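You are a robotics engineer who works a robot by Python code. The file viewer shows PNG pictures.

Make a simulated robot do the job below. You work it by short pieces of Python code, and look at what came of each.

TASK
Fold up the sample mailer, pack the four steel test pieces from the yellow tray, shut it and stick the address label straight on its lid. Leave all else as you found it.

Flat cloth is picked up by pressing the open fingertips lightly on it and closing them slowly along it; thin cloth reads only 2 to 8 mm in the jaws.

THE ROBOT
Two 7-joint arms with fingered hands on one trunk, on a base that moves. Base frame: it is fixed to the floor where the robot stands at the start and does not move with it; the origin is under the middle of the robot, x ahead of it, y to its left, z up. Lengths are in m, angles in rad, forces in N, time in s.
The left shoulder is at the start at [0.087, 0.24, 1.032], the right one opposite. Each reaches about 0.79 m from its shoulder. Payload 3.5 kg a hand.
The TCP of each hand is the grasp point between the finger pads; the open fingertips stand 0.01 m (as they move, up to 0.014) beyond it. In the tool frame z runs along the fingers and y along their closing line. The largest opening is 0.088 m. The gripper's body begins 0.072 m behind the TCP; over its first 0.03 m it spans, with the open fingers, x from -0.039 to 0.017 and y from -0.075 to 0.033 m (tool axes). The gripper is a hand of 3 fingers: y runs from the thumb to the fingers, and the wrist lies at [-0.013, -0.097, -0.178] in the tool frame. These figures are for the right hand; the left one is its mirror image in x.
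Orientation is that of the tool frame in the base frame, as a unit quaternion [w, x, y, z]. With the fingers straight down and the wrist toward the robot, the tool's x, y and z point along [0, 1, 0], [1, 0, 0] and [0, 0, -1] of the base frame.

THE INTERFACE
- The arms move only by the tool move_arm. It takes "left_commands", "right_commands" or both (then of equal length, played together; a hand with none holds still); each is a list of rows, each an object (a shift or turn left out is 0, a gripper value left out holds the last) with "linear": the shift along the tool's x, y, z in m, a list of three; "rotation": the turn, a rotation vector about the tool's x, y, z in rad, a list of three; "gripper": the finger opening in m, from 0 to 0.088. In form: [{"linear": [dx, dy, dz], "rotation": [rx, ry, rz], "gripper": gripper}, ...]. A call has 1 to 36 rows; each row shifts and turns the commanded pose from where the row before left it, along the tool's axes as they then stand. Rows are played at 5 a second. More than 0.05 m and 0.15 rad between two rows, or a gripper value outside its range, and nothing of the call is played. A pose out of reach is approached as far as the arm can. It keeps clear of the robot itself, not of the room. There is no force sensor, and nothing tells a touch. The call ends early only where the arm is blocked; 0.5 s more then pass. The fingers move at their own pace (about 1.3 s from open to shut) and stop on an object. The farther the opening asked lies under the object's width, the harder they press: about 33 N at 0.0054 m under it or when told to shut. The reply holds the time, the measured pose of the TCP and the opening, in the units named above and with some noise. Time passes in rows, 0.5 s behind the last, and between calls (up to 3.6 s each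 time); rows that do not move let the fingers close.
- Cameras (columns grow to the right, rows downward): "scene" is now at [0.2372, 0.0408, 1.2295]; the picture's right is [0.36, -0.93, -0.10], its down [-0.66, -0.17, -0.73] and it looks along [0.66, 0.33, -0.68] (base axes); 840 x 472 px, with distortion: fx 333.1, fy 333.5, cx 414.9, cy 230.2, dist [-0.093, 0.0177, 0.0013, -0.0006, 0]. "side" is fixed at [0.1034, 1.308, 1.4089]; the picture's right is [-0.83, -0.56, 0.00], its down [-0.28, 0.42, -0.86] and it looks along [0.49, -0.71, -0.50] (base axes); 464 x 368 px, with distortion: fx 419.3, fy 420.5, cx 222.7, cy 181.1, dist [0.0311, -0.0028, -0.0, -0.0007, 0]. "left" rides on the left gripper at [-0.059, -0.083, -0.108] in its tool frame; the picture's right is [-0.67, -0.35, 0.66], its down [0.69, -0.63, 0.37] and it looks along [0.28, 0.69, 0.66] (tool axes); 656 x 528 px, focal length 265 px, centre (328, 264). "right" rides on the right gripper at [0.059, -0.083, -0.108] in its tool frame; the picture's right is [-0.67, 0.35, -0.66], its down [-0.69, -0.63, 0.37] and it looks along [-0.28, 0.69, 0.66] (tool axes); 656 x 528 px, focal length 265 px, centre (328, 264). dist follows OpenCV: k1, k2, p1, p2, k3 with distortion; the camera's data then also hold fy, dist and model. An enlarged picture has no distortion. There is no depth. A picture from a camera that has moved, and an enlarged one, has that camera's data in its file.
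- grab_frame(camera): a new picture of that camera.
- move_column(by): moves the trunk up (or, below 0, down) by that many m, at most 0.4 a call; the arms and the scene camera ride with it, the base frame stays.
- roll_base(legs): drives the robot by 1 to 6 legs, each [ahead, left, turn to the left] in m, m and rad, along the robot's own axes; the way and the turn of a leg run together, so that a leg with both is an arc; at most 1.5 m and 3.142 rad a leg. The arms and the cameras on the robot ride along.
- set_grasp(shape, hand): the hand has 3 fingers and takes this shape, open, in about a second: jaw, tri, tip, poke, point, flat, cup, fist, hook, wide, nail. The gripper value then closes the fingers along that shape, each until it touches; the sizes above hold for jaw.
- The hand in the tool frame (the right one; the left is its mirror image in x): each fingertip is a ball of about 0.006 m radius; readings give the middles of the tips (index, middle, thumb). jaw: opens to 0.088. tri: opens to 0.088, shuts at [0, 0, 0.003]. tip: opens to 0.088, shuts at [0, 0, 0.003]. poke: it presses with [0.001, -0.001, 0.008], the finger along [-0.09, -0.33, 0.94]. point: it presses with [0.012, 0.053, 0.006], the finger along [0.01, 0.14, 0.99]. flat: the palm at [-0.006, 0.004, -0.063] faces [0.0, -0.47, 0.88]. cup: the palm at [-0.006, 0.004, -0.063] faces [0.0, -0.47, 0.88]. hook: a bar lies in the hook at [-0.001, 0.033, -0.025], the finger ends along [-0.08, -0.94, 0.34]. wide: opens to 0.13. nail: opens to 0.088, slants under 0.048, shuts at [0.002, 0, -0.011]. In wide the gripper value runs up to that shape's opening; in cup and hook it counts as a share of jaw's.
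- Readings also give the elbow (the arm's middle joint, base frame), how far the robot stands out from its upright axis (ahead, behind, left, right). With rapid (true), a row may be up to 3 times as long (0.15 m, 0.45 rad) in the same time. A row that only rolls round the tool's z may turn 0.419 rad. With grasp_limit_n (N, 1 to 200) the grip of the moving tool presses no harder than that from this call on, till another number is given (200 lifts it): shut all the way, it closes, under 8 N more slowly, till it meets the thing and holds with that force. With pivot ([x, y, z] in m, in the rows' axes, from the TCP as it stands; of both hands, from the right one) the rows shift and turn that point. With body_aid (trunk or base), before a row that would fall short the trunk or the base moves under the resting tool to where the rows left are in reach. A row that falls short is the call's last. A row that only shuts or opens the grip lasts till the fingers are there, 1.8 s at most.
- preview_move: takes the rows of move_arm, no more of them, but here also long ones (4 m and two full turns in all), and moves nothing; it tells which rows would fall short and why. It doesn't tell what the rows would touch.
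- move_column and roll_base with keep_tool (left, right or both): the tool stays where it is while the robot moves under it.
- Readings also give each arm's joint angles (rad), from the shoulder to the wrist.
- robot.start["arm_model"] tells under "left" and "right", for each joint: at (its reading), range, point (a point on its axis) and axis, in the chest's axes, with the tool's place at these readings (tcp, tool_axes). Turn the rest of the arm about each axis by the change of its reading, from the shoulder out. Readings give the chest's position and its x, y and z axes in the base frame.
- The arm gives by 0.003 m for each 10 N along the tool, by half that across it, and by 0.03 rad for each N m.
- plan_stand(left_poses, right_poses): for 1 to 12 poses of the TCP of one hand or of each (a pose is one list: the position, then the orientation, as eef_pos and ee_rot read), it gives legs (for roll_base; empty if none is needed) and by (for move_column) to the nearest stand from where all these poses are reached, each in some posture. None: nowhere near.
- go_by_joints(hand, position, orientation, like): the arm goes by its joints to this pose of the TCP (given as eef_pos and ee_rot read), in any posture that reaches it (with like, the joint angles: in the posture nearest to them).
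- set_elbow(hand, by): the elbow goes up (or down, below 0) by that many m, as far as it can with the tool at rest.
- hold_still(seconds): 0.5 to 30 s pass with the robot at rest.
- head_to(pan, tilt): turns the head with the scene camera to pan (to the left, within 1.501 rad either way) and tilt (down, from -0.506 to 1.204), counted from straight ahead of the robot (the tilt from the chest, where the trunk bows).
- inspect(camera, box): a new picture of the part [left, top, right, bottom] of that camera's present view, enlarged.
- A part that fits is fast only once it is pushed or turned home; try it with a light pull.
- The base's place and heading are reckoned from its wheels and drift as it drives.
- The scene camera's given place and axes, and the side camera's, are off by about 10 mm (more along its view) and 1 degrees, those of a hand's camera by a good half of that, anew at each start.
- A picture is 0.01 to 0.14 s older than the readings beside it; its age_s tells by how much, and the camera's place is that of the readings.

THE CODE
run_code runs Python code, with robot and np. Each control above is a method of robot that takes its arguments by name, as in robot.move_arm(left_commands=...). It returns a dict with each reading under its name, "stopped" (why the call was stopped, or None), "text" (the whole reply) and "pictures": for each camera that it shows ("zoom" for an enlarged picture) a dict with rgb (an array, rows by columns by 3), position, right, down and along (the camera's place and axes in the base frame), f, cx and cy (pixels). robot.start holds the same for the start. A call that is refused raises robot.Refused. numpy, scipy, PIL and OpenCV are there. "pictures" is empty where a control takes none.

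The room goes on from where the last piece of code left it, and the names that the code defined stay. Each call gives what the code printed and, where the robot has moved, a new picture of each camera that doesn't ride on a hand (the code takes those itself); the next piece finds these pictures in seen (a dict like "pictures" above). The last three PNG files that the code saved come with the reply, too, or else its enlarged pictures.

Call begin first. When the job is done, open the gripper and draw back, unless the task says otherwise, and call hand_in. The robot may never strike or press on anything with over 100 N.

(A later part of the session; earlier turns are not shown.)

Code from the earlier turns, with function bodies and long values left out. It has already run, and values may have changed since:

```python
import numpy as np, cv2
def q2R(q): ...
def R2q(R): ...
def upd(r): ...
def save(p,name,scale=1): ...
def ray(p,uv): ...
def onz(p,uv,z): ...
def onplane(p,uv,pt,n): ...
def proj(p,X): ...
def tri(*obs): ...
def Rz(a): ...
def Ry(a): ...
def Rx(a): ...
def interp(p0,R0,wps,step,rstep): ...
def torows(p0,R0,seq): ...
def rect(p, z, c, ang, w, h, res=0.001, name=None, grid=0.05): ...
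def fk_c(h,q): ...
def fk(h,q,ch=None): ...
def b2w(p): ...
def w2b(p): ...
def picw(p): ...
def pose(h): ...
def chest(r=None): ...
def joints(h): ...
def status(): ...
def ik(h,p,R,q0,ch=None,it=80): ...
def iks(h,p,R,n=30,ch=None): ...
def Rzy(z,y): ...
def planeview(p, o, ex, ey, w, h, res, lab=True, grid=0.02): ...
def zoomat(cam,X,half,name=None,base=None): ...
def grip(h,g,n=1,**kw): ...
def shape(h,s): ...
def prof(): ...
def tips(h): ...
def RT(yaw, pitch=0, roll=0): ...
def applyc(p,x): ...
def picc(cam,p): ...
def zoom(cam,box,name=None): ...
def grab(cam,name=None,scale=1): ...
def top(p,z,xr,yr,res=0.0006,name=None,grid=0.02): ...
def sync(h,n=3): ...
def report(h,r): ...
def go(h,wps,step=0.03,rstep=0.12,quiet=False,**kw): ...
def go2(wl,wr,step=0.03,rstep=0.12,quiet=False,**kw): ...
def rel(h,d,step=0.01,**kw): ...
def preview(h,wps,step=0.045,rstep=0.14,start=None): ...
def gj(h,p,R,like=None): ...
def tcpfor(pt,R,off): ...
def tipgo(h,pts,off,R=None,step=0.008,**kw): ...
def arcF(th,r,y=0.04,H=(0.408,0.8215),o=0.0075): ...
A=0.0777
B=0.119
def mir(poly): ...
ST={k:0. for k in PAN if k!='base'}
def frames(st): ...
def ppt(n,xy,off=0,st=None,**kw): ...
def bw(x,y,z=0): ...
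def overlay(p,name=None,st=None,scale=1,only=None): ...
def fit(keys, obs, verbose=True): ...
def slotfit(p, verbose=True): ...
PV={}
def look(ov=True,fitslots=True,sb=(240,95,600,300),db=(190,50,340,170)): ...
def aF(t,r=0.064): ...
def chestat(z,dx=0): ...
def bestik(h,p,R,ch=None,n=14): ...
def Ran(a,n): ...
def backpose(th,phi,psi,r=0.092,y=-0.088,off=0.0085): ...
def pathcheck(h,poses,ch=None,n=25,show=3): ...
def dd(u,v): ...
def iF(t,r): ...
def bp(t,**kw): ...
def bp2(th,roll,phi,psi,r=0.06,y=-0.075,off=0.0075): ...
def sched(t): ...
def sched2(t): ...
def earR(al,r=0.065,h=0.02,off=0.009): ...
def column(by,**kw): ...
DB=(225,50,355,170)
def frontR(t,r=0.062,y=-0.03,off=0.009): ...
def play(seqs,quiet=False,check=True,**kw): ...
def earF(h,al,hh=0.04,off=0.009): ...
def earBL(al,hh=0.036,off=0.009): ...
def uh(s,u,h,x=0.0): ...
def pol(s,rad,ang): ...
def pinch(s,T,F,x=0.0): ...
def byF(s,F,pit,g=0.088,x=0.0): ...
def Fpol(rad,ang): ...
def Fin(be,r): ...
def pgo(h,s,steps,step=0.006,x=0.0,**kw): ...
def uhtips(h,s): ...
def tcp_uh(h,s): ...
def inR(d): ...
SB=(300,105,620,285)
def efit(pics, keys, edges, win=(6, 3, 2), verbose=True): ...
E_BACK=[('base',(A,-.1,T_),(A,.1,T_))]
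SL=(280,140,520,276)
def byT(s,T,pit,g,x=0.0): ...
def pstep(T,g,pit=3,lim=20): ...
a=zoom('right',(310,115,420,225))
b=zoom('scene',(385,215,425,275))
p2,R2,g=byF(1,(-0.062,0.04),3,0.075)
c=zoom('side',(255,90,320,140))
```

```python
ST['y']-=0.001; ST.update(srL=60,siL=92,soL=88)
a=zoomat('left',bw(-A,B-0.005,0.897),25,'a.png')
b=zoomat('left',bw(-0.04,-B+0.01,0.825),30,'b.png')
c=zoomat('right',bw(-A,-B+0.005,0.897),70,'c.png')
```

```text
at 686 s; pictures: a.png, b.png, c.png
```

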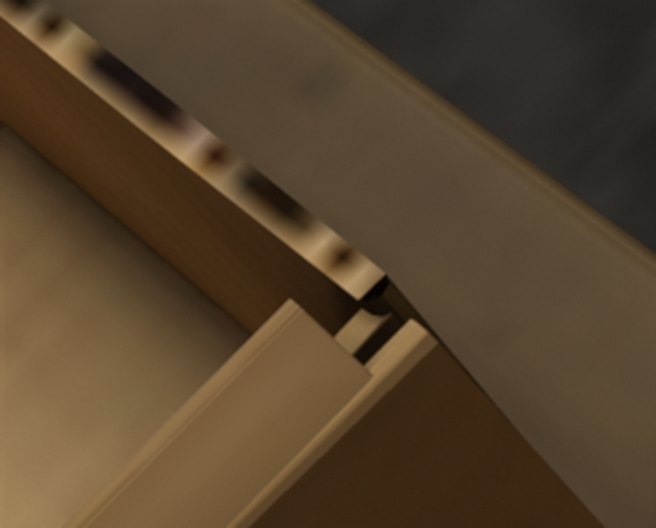

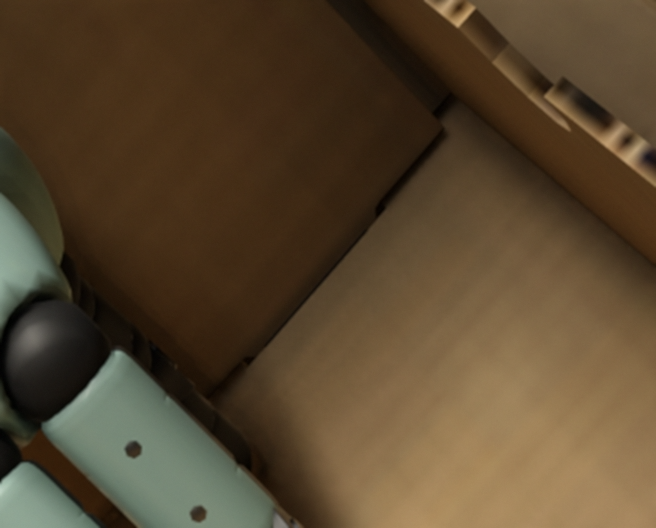

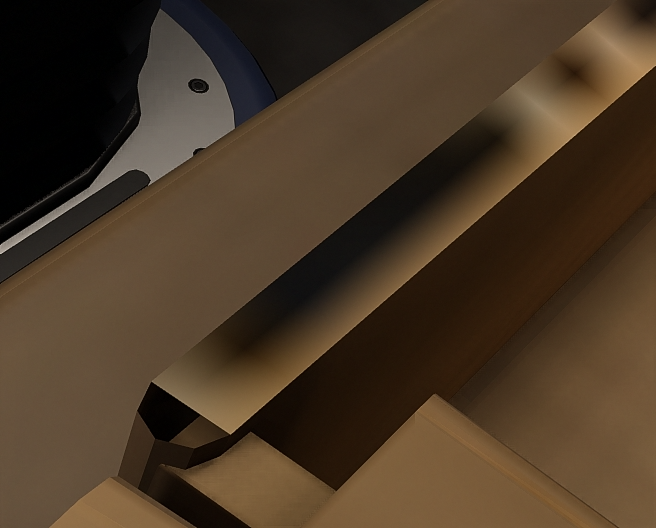

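```python
pa=a
b=zoomat('scene',bw(-A,B-0.005,0.897),14,'b.png')
c=zoomat('scene',bw(-A,-B+0.005,0.897),14,'c.png')
```

```text
at 686 s; pictures: b.png, c.png
```

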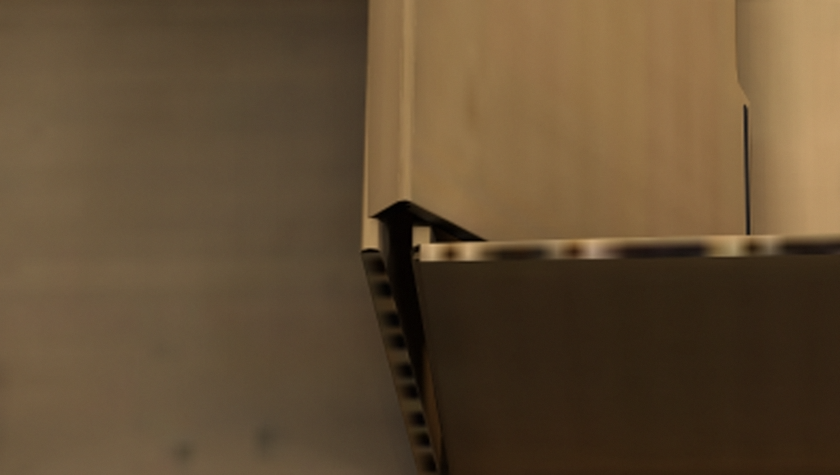

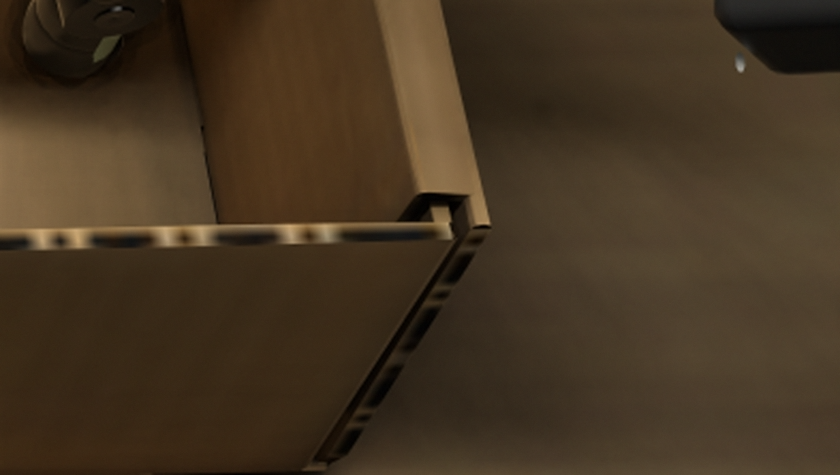

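```python
rel('right',[0,0,0.012],step=0.004)
rel('right',[0,0,0.10],step=0.025)
rel('right',[0,-0.035,0],step=0.02)
shape('left','flat')
p,R=pose('left'); print(((tips('left')-p)@R).round(4))
go('left',[(np.array([0.438,0.08,0.96]),RT(-90+ST['yaw'],20))])
status()
look(sb=SL,db=DB,fitslots=False,ov=False)
grab('left','c.png',1.3)
```

```text
right at [ 0.4301 -0.1324  0.8364] err [ 3.8 -1.2 -0.1] rot 0.0 g 0.0752 t 687.6
right at [ 0.4285 -0.1341  0.938 ] err [ 2.3 -2.9  1.5] rot 0.1 g 0.0755 t 688.9
right at [ 0.4279 -0.1673  0.9376] err [ 1.7 -1.   1.1] rot 0.1 g 0.0755 t 689.8
[[-0.01    0.0784 -0.019 ]
 [ 0.0089  0.0854 -0.0135]
 [-0.0418  0.042  -0.0352]]
left at [0.4378 0.0811 0.9586] err [-0.2  1.1 -1.4] rot 0.5 g 0.0 t 692.3
left [0.4378 0.0811 0.9586] z [ 0.   -0.35 -0.94] y [-0.01 -0.94  0.35] g 0.0 flat j [ 0.75  0.84 -0.76  1.72  2.16 -1.14 -0.69] el [0.24 0.42 1.09]
right [ 0.4279 -0.1677  0.9371] z [-0.  0. -1.] y [0.04 1.   0.  ] g 0.0755 jaw j [ 0.82  1.04 -0.86  1.81  2.03 -1.25 -0.46] el [ 0.22 -0.46  1.13]
t 692.3 chest [-0.0077  0.0011  1.2273] base [0.276, -0.107, 0.412] stopped None
at 692 s; pictures: scene, side, a.png, b.png, c.png
```

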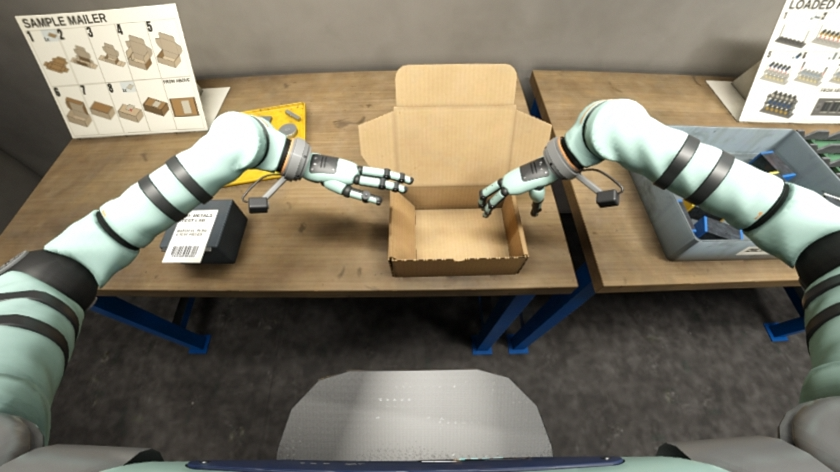

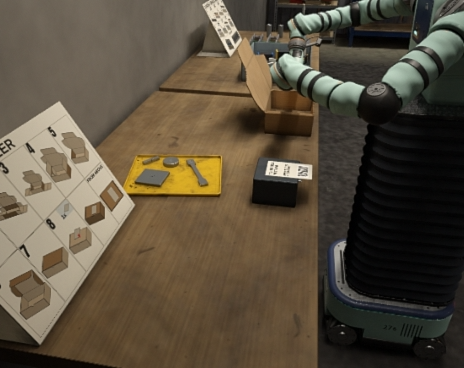

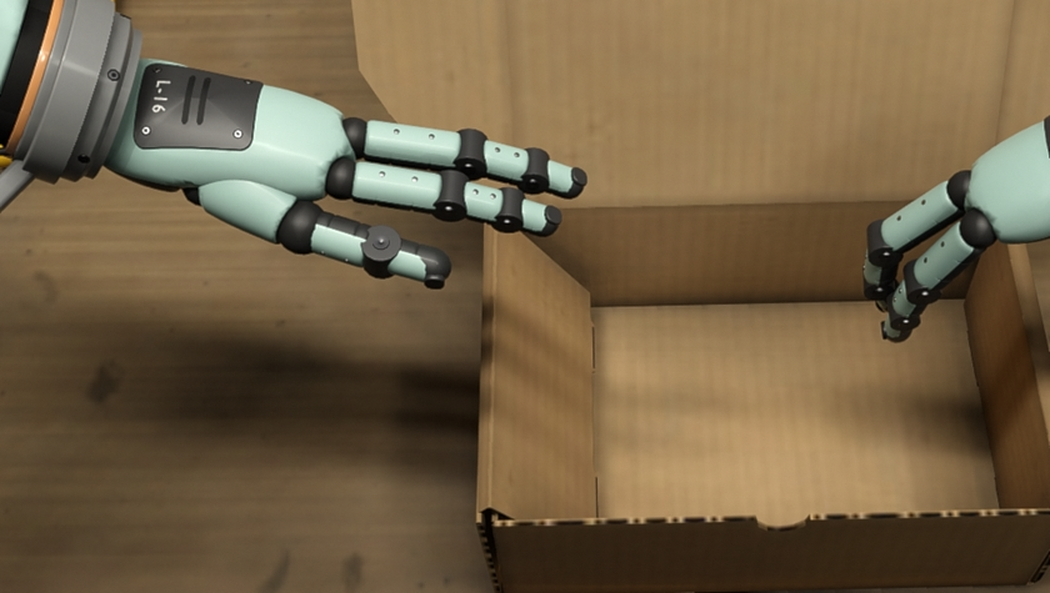

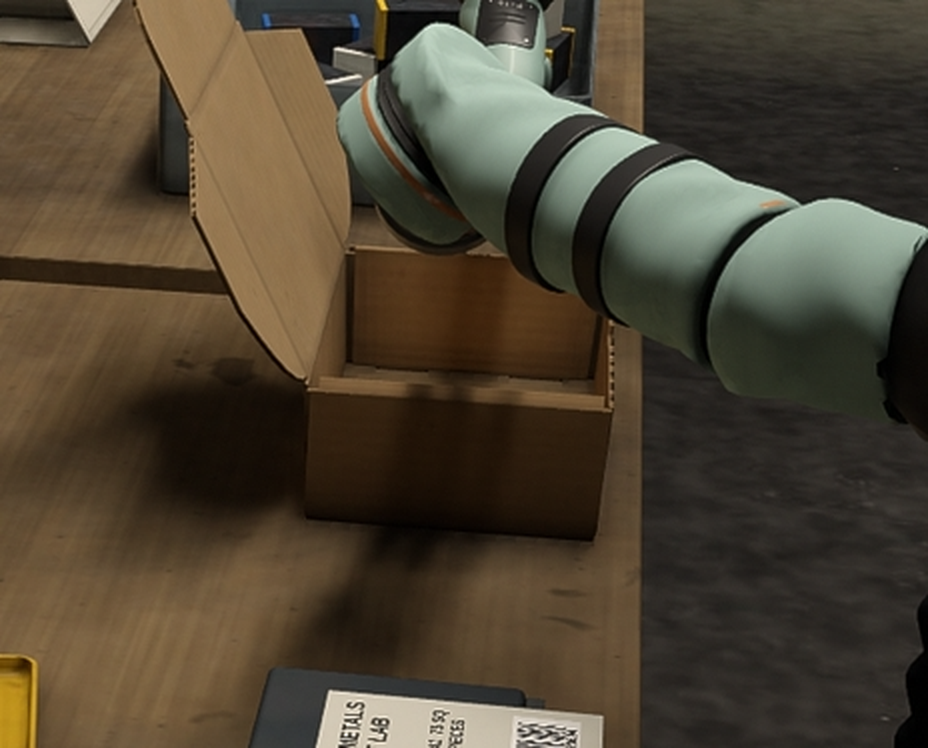

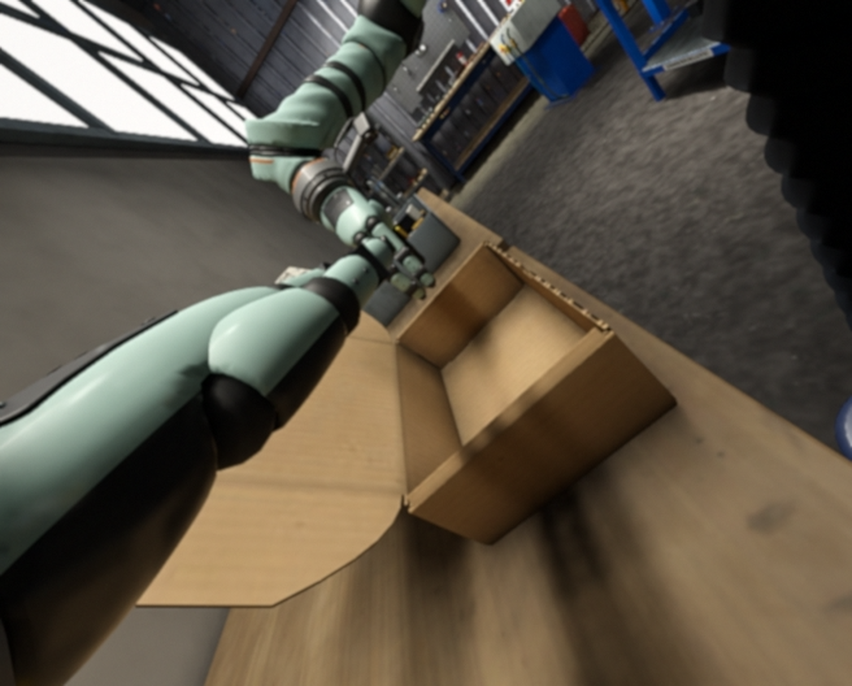

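```python
shape('left','wide')
p,R=pose('left'); print(((tips('left')-p)@R).round(4))
look(sb=SL,db=DB,fitslots=False,ov=True)
print(E_BACK)
```

```text
[[-0.0054  0.0704 -0.0126]
 [ 0.0088  0.0717 -0.0111]
 [-0.0099 -0.0606 -0.0058]]
[('base', (0.0777, -0.1, 0.0015), (0.0777, 0.1, 0.0015))]
at 693 s; pictures: scene, side, a.png, b.png
```

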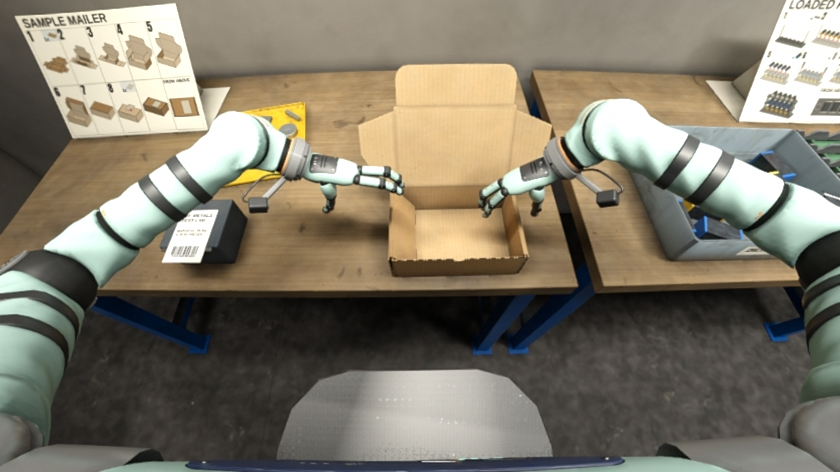

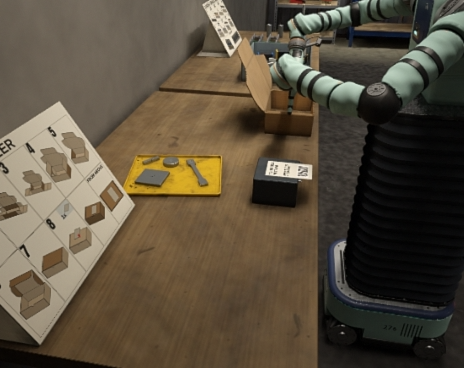

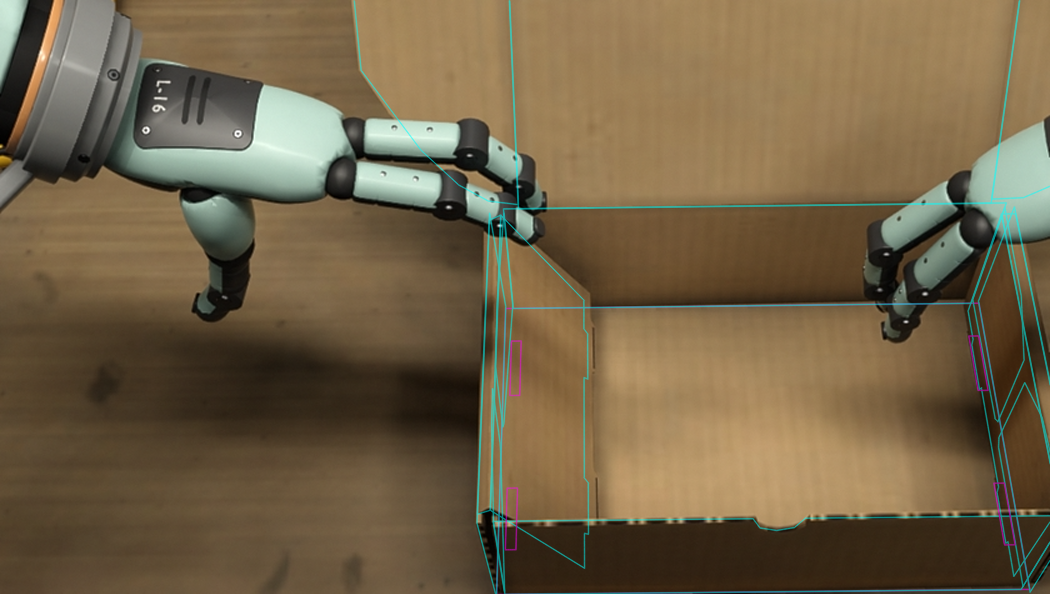

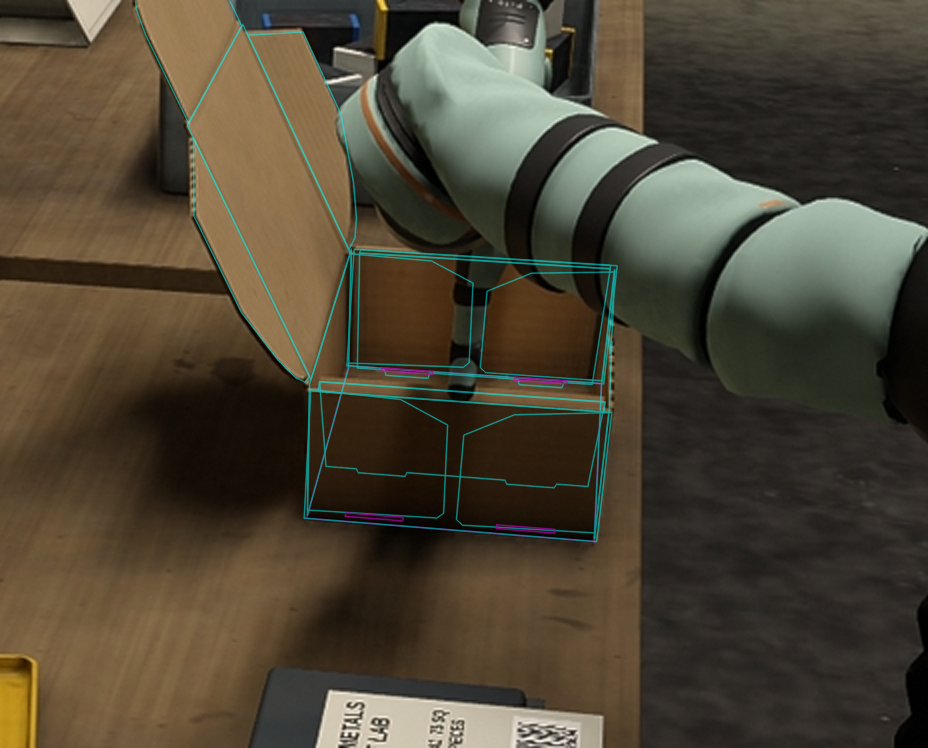

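```python
ST['y']-=0.001
Rp=RT(-90+ST['yaw'],8); CP=np.array([0,0.017,-0.0642])
def palm(u,h,step=0.002,quiet=False): 
    go('left',[(uh(1,u,h)-Rp@CP,Rp)],step=step,quiet=quiet)
    q=(pose('left')[0]+pose('left')[1]@CP-bw(0,0,0.823))@Rz(ST['yaw']); print('palm u,h',round(q[1]-B,4),round(q[2],4),'thumb',uhtips('left',1)[2])
palm(-0.003,0.15,0.02); palm(-0.003,0.095,0.012)
palm(-0.003,0.084); palm(-0.005,0.078)
a=zoomat('right',uh(1,-0.02,0.02,-0.03),45,'a.png')
palm(-0.007,0.073)
c=zoomat('right',uh(1,-0.02,0.02,-0.03),45,'c.png')
b=zoom('scene',(385,215,425,275)); save(b,'b.png',1.3)
```

```text
left at [0.4372 0.0449 0.9056] err [-2.2  0.1 -1.5] rot 0.4 g 0.1299 t 694.8
palm u,h -0.0028 0.1486 thumb [ 0.0771  0.0847 -0.0034]
left at [0.4383 0.0442 0.8517] err [-1.1 -0.7 -0.4] rot 0.4 g 0.1299 t 696.1
palm u,h -0.0035 0.0947 thumb [ 0.0764  0.0308 -0.0023]
left at [0.438  0.0423 0.8377] err [-1.4 -2.5 -3.4] rot 0.4 g 0.1299 t 697.6
palm u,h -0.0053 0.0807 thumb [ 0.0745  0.0168 -0.0025]
left at [0.4382 0.042  0.8372] err [-1.1 -0.8  2.1] rot 0.8 g 0.1299 t 698.6
palm u,h -0.0051 0.0802 thumb [ 0.0742  0.0157 -0.0024]
left at [0.4384 0.0391 0.8358] err [-1.  -1.7  5.7] rot 0.9 g 0.1299 t 699.5
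palm u,h -0.0078 0.0788 thumb [ 0.0713  0.0141 -0.0022]
at 700 s; pictures: scene, side, a.png, c.png, b.png
```

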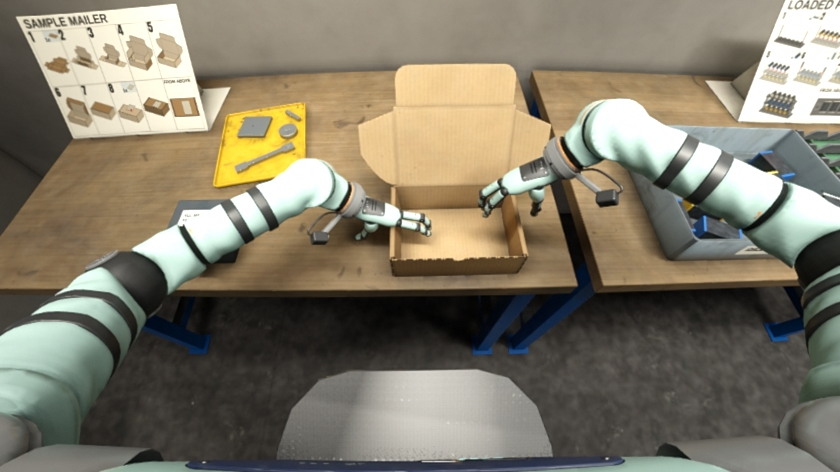

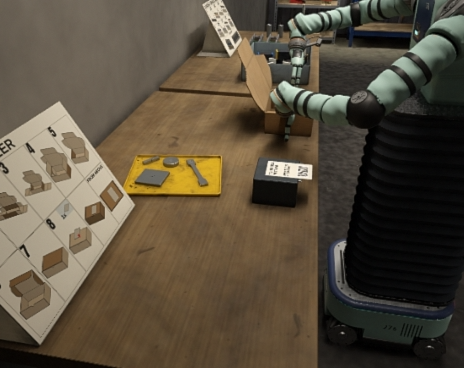

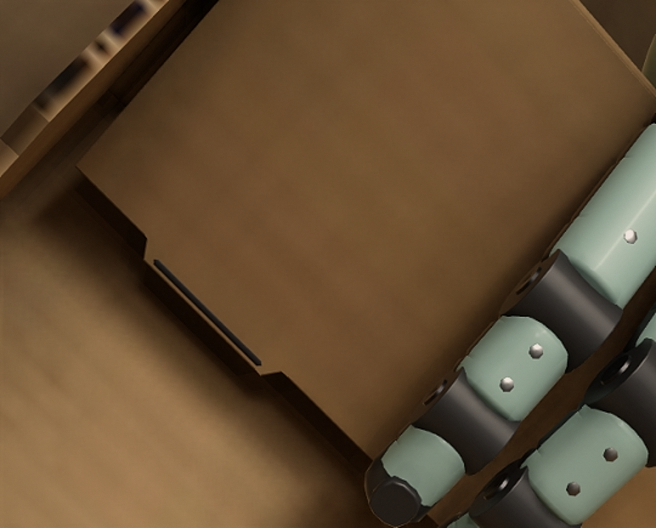

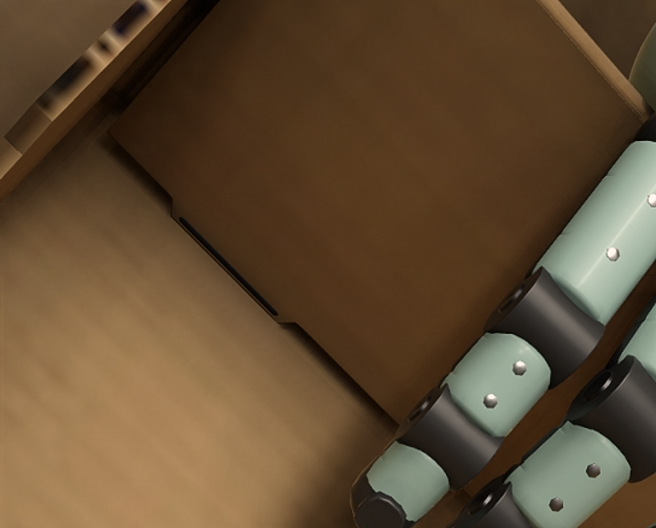

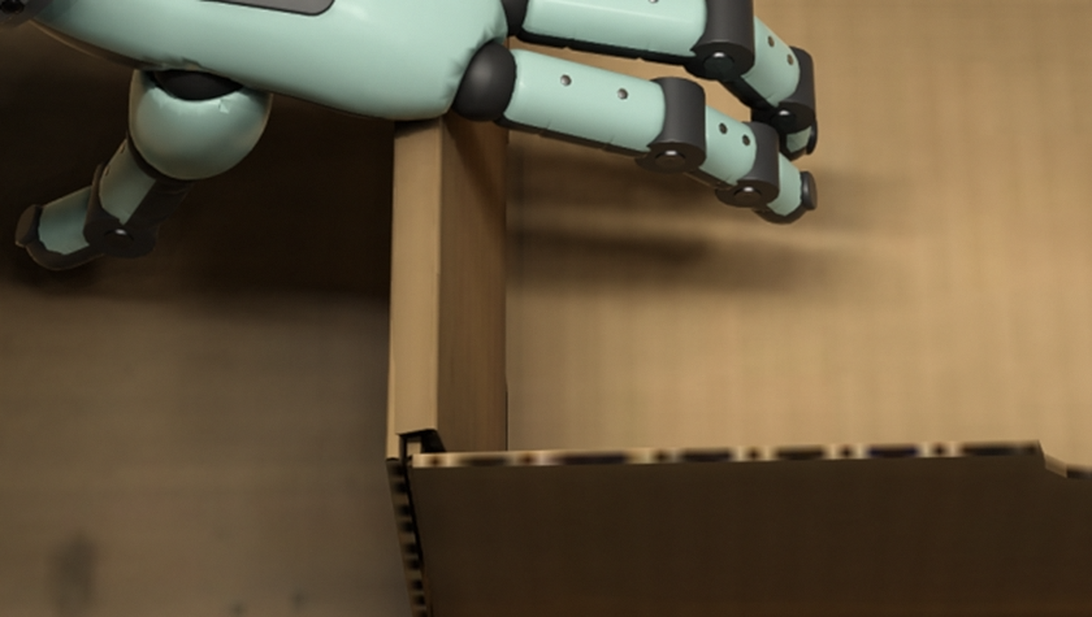

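```python
palm(-0.007,0.070)
a=zoomat('right',uh(1,-0.01,0.005,-0.04),25,'a.png')
palm(-0.007,0.067)
c=zoomat('right',uh(1,-0.01,0.005,-0.04),25,'c.png')
b=zoom('scene',(385,215,425,275)); save(b,'b.png',1.3)
```

```text
left at [0.4385 0.0393 0.8344] err [-0.8 -1.6  7.3] rot 1.0 g 0.1299 t 700.9
palm u,h -0.0077 0.0774 thumb [ 0.0715  0.0127 -0.0023]
left at [0.4386 0.0389 0.8342] err [-0.7 -1.9 10.1] rot 1.1 g 0.1299 t 701.4
palm u,h -0.0078 0.0773 thumb [ 0.0711  0.0122 -0.0021]
at 701 s; pictures: scene, side, a.png, c.png, b.png
```

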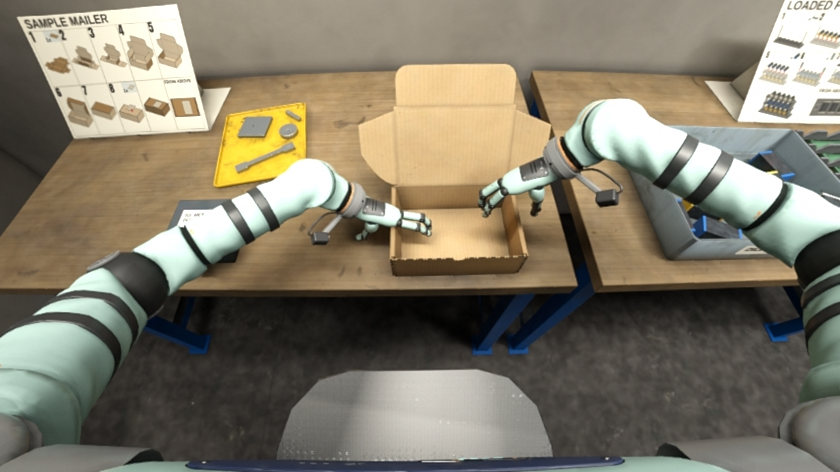

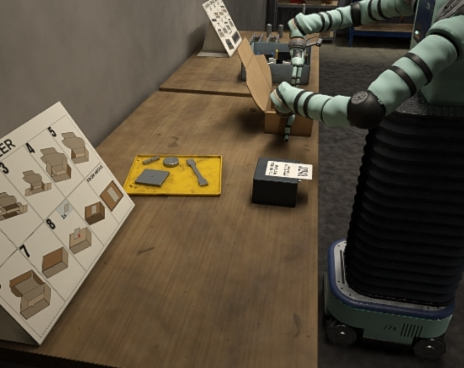

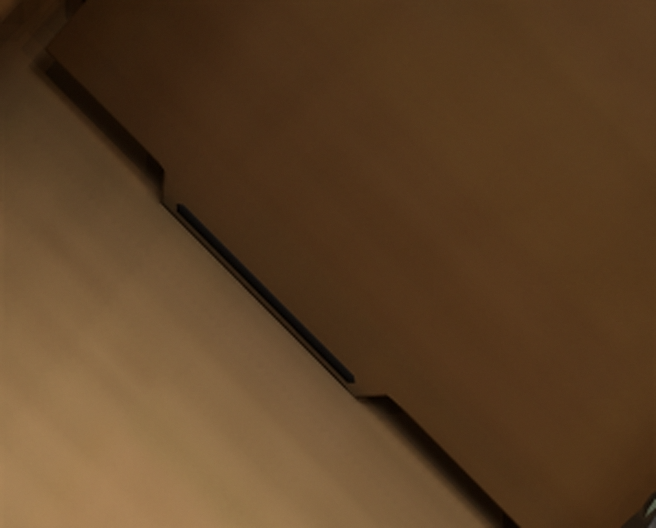

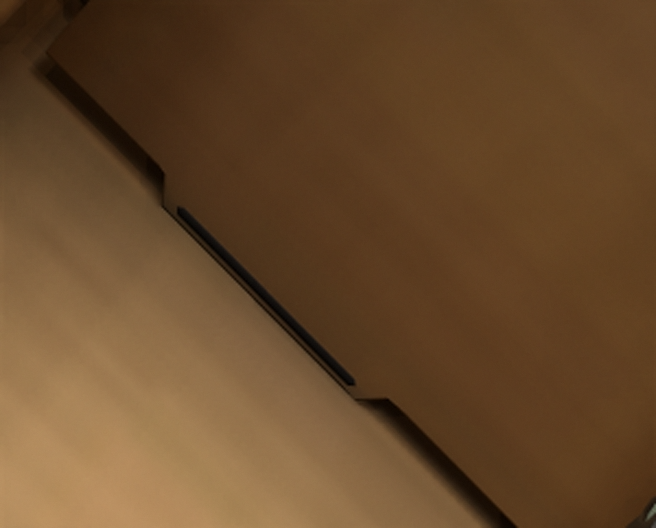

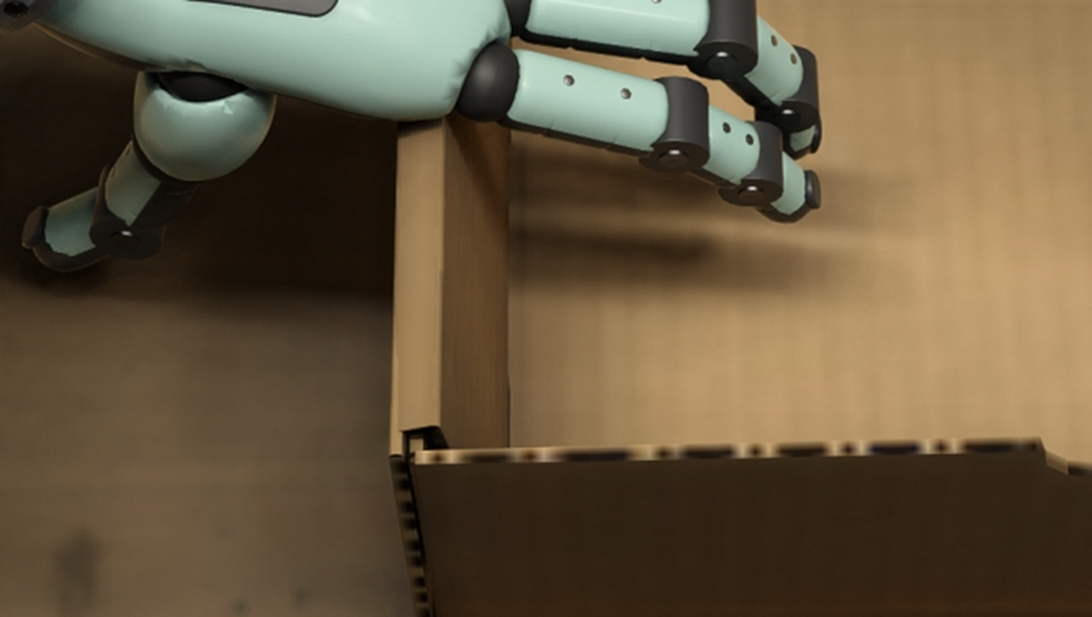

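```python
palm(-0.0075,0.069)
print(grip('left',0.06,1,grasp_limit_n=200)); print(uhtips('left',1).tolist())
print(grip('left',0.0,2)); print(uhtips('left',1).tolist())
print(grip('left',0.0,1)); print(uhtips('left',1).tolist())
c=zoomat('right',uh(1,-0.01,0.005,-0.04),25,'c.png')
b=zoom('scene',(385,215,425,275)); save(b,'b.png',1.3)
print(tcp_uh('left',1))
```

```text
left at [0.4385 0.039  0.8343] err [-0.8 -1.4  8.2] rot 1.2 g 0.1299 t 701.9
palm u,h -0.0076 0.0774 thumb [ 0.0712  0.0122 -0.0022]
0.052
[[-0.0359, 0.0135, -0.005], [-0.0372, 0.0146, 0.008], [0.0271, 0.005, -0.0015]]
0.011
[[-0.0104, 0.0103, -0.0061], [-0.0122, 0.0109, 0.008], [0.0046, 0.0093, -0.0017]]
0.0098
[[-0.0103, 0.0103, -0.0062], [-0.0121, 0.0109, 0.0079], [0.0047, 0.0093, -0.0017]]
(array([-0.0004,  0.011 , -0.0019]), array([0.0004, 0.0031, 0.    ]))
at 708 s; pictures: scene, side, c.png, b.png
```

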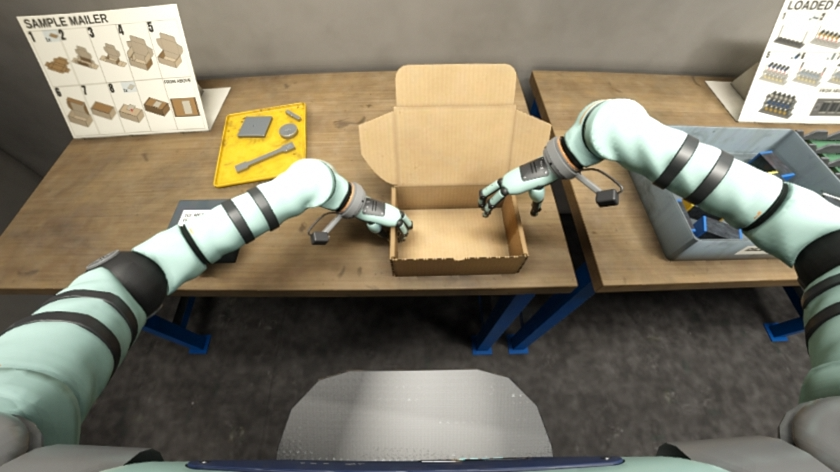

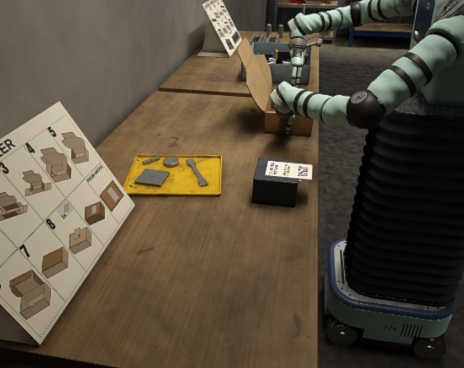

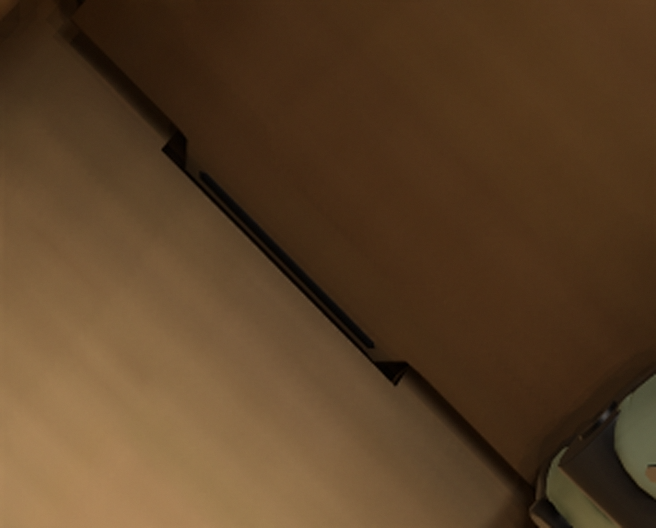

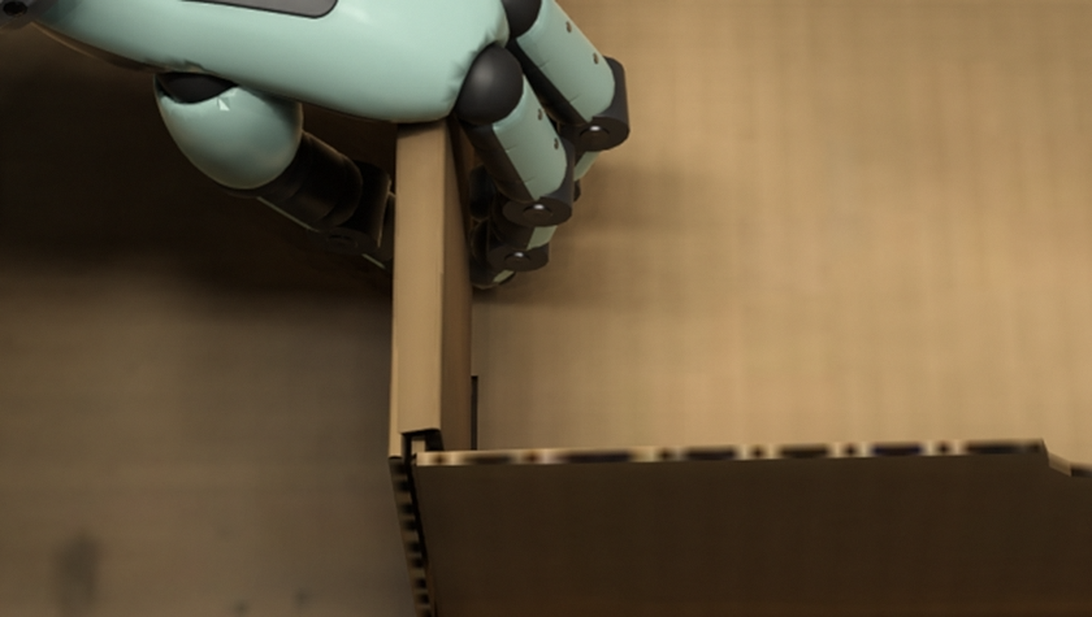

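```python
print(grip('left',0.02,2)); print(uhtips('left',1).tolist()); print(tcp_uh('left',1))
a=zoomat('right',uh(1,-0.01,0.005,-0.04),25,'a.png')
b=zoom('scene',(385,215,425,275)); save(b,'b.png',1.3)
```

```text
0.0202
[[-0.0147, 0.0096, -0.0071], [-0.0158, 0.0116, 0.0079], [0.0137, 0.0057, -0.0019]]
(array([-0.0009,  0.0106, -0.0016]), array([0.0004, 0.0031, 0.    ]))
at 710 s; pictures: scene, side, a.png, b.png
```

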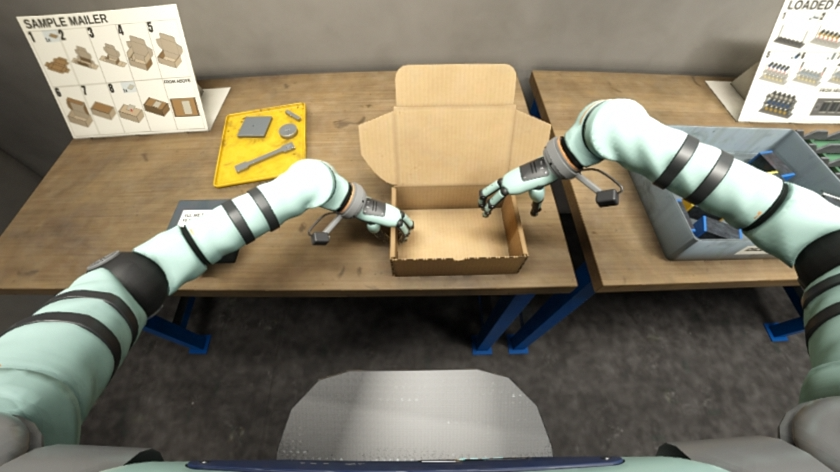

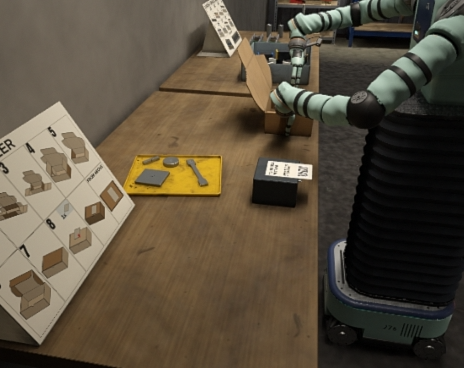

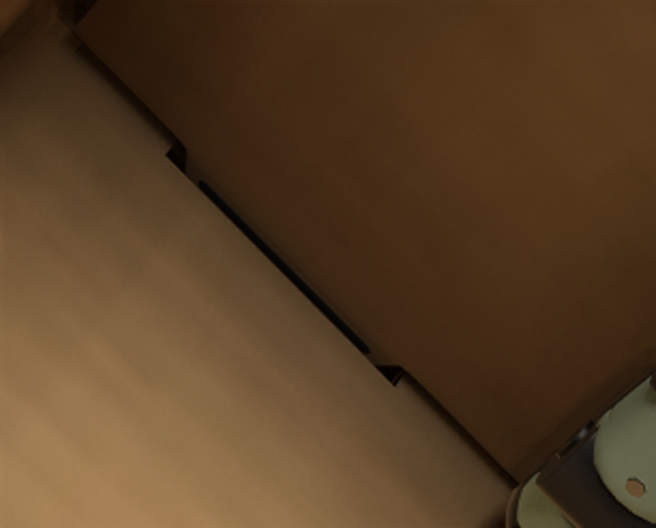

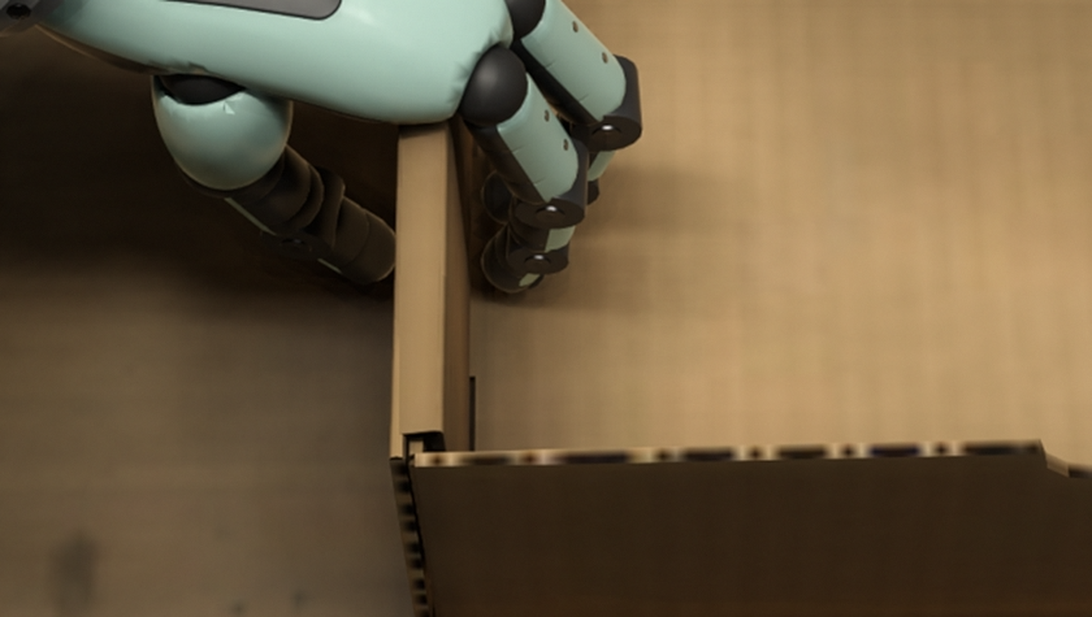

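```python
print(grip('left',0.11,2))
palm(-0.008,0.064,0.0015)
a=zoomat('right',uh(1,-0.01,0.005,-0.04),25,'a.png')
palm(-0.008,0.080,0.003); palm(-0.008,0.10,0.008)
c=zoomat('right',uh(1,-0.01,0.005,-0.04),25,'c.png')
b=zoom('scene',(385,215,425,275)); save(b,'b.png',1.3)
```

```text
0.1043
left at [0.4373 0.037  0.8322] err [-2.  -2.9 11.1] rot 0.9 g 0.1045 t 712.7
palm u,h -0.01 0.0752 thumb [ 0.0576  0.0049 -0.0017]
left at [0.4391 0.0397 0.836 ] err [-0.2 -0.2 -1.1] rot 0.5 g 0.1045 t 714.4
palm u,h -0.0078 0.079 thumb [0.0603 0.0092 0.0001]
left at [0.4395 0.0394 0.8547] err [ 0.1 -0.4 -2.4] rot 0.5 g 0.1045 t 715.3
palm u,h -0.0081 0.0977 thumb [0.0601 0.0279 0.0005]
at 715 s; pictures: scene, side, a.png, c.png, b.png
```

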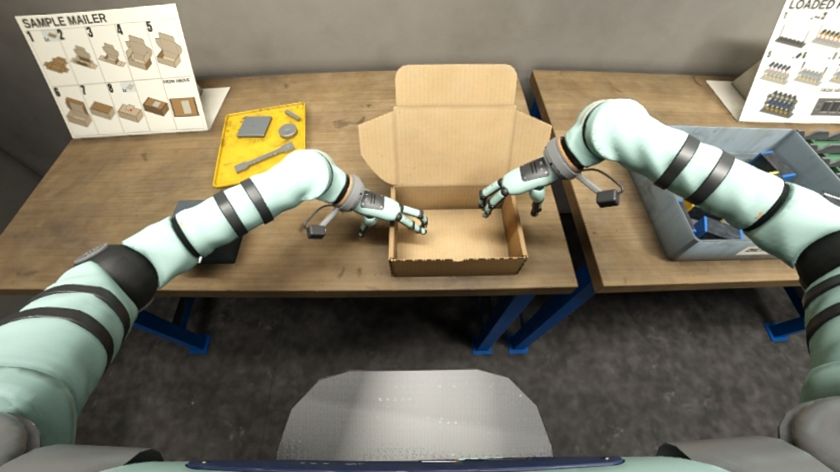

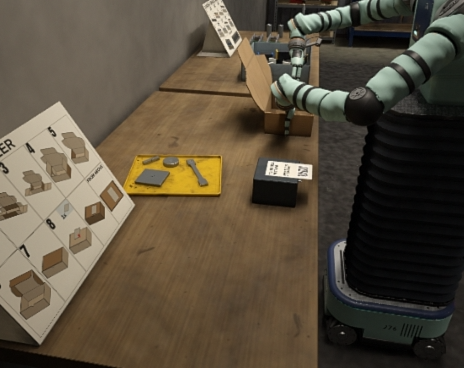

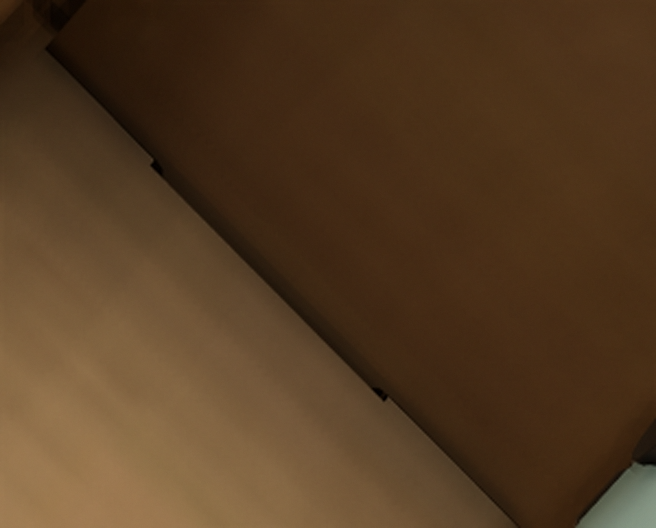

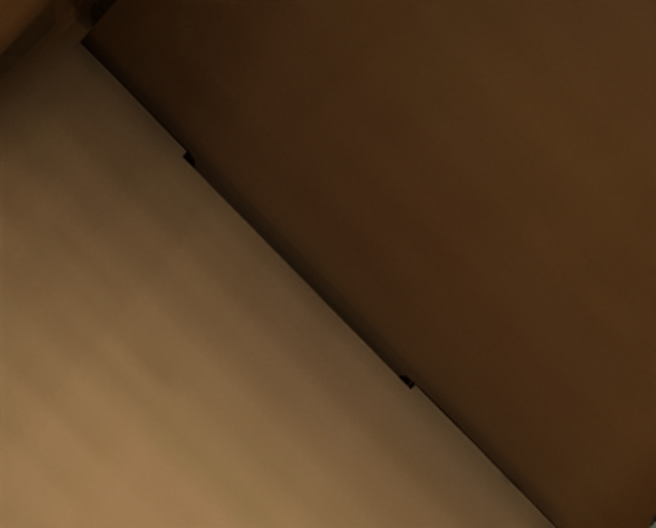

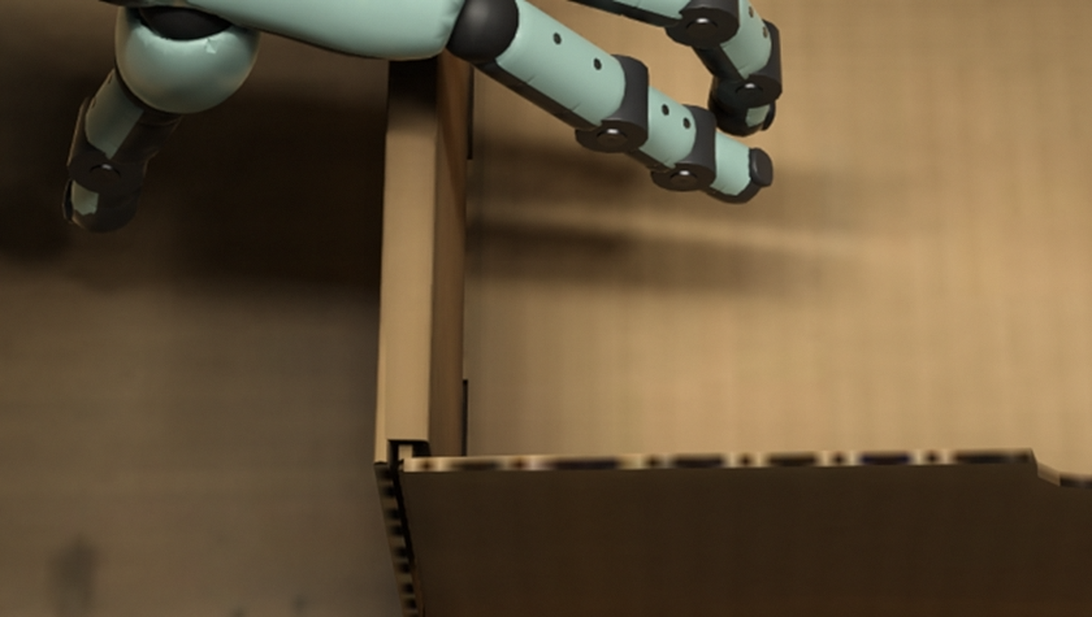

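```python
palm(-0.008,0.18,0.02,True)
shape('left','jaw')
go('left',[(np.array([0.42,0.14,1.0]),RT(-70,0))])
ST.update(srL=90,siL=90,soL=89)
look(sb=SB,db=DB,fitslots=False,ov=False)
EB=[('base',(A,-0.1,0.0015),(A,0.1,0.0015))]
print([k for k in frames(ST)])
overlay(PV['a'],'a.png',scale=1.25)
```

```text
palm u,h -0.0076 0.1778 thumb [ 0.0606  0.108  -0.0015]
left at [0.4186 0.1406 0.9972] err [-1.4  0.6 -2.8] rot 0.4 g 0.0819 t 718.8
['base', 'front', 'back', 'lid', 'tuck', 'feL', 'beL', 'soL', 'srL', 'siL', 'dfL', 'feR', 'beR', 'soR', 'srR', 'siR', 'dfR']
at 720 s; pictures: scene, side, b.png, a.png
```

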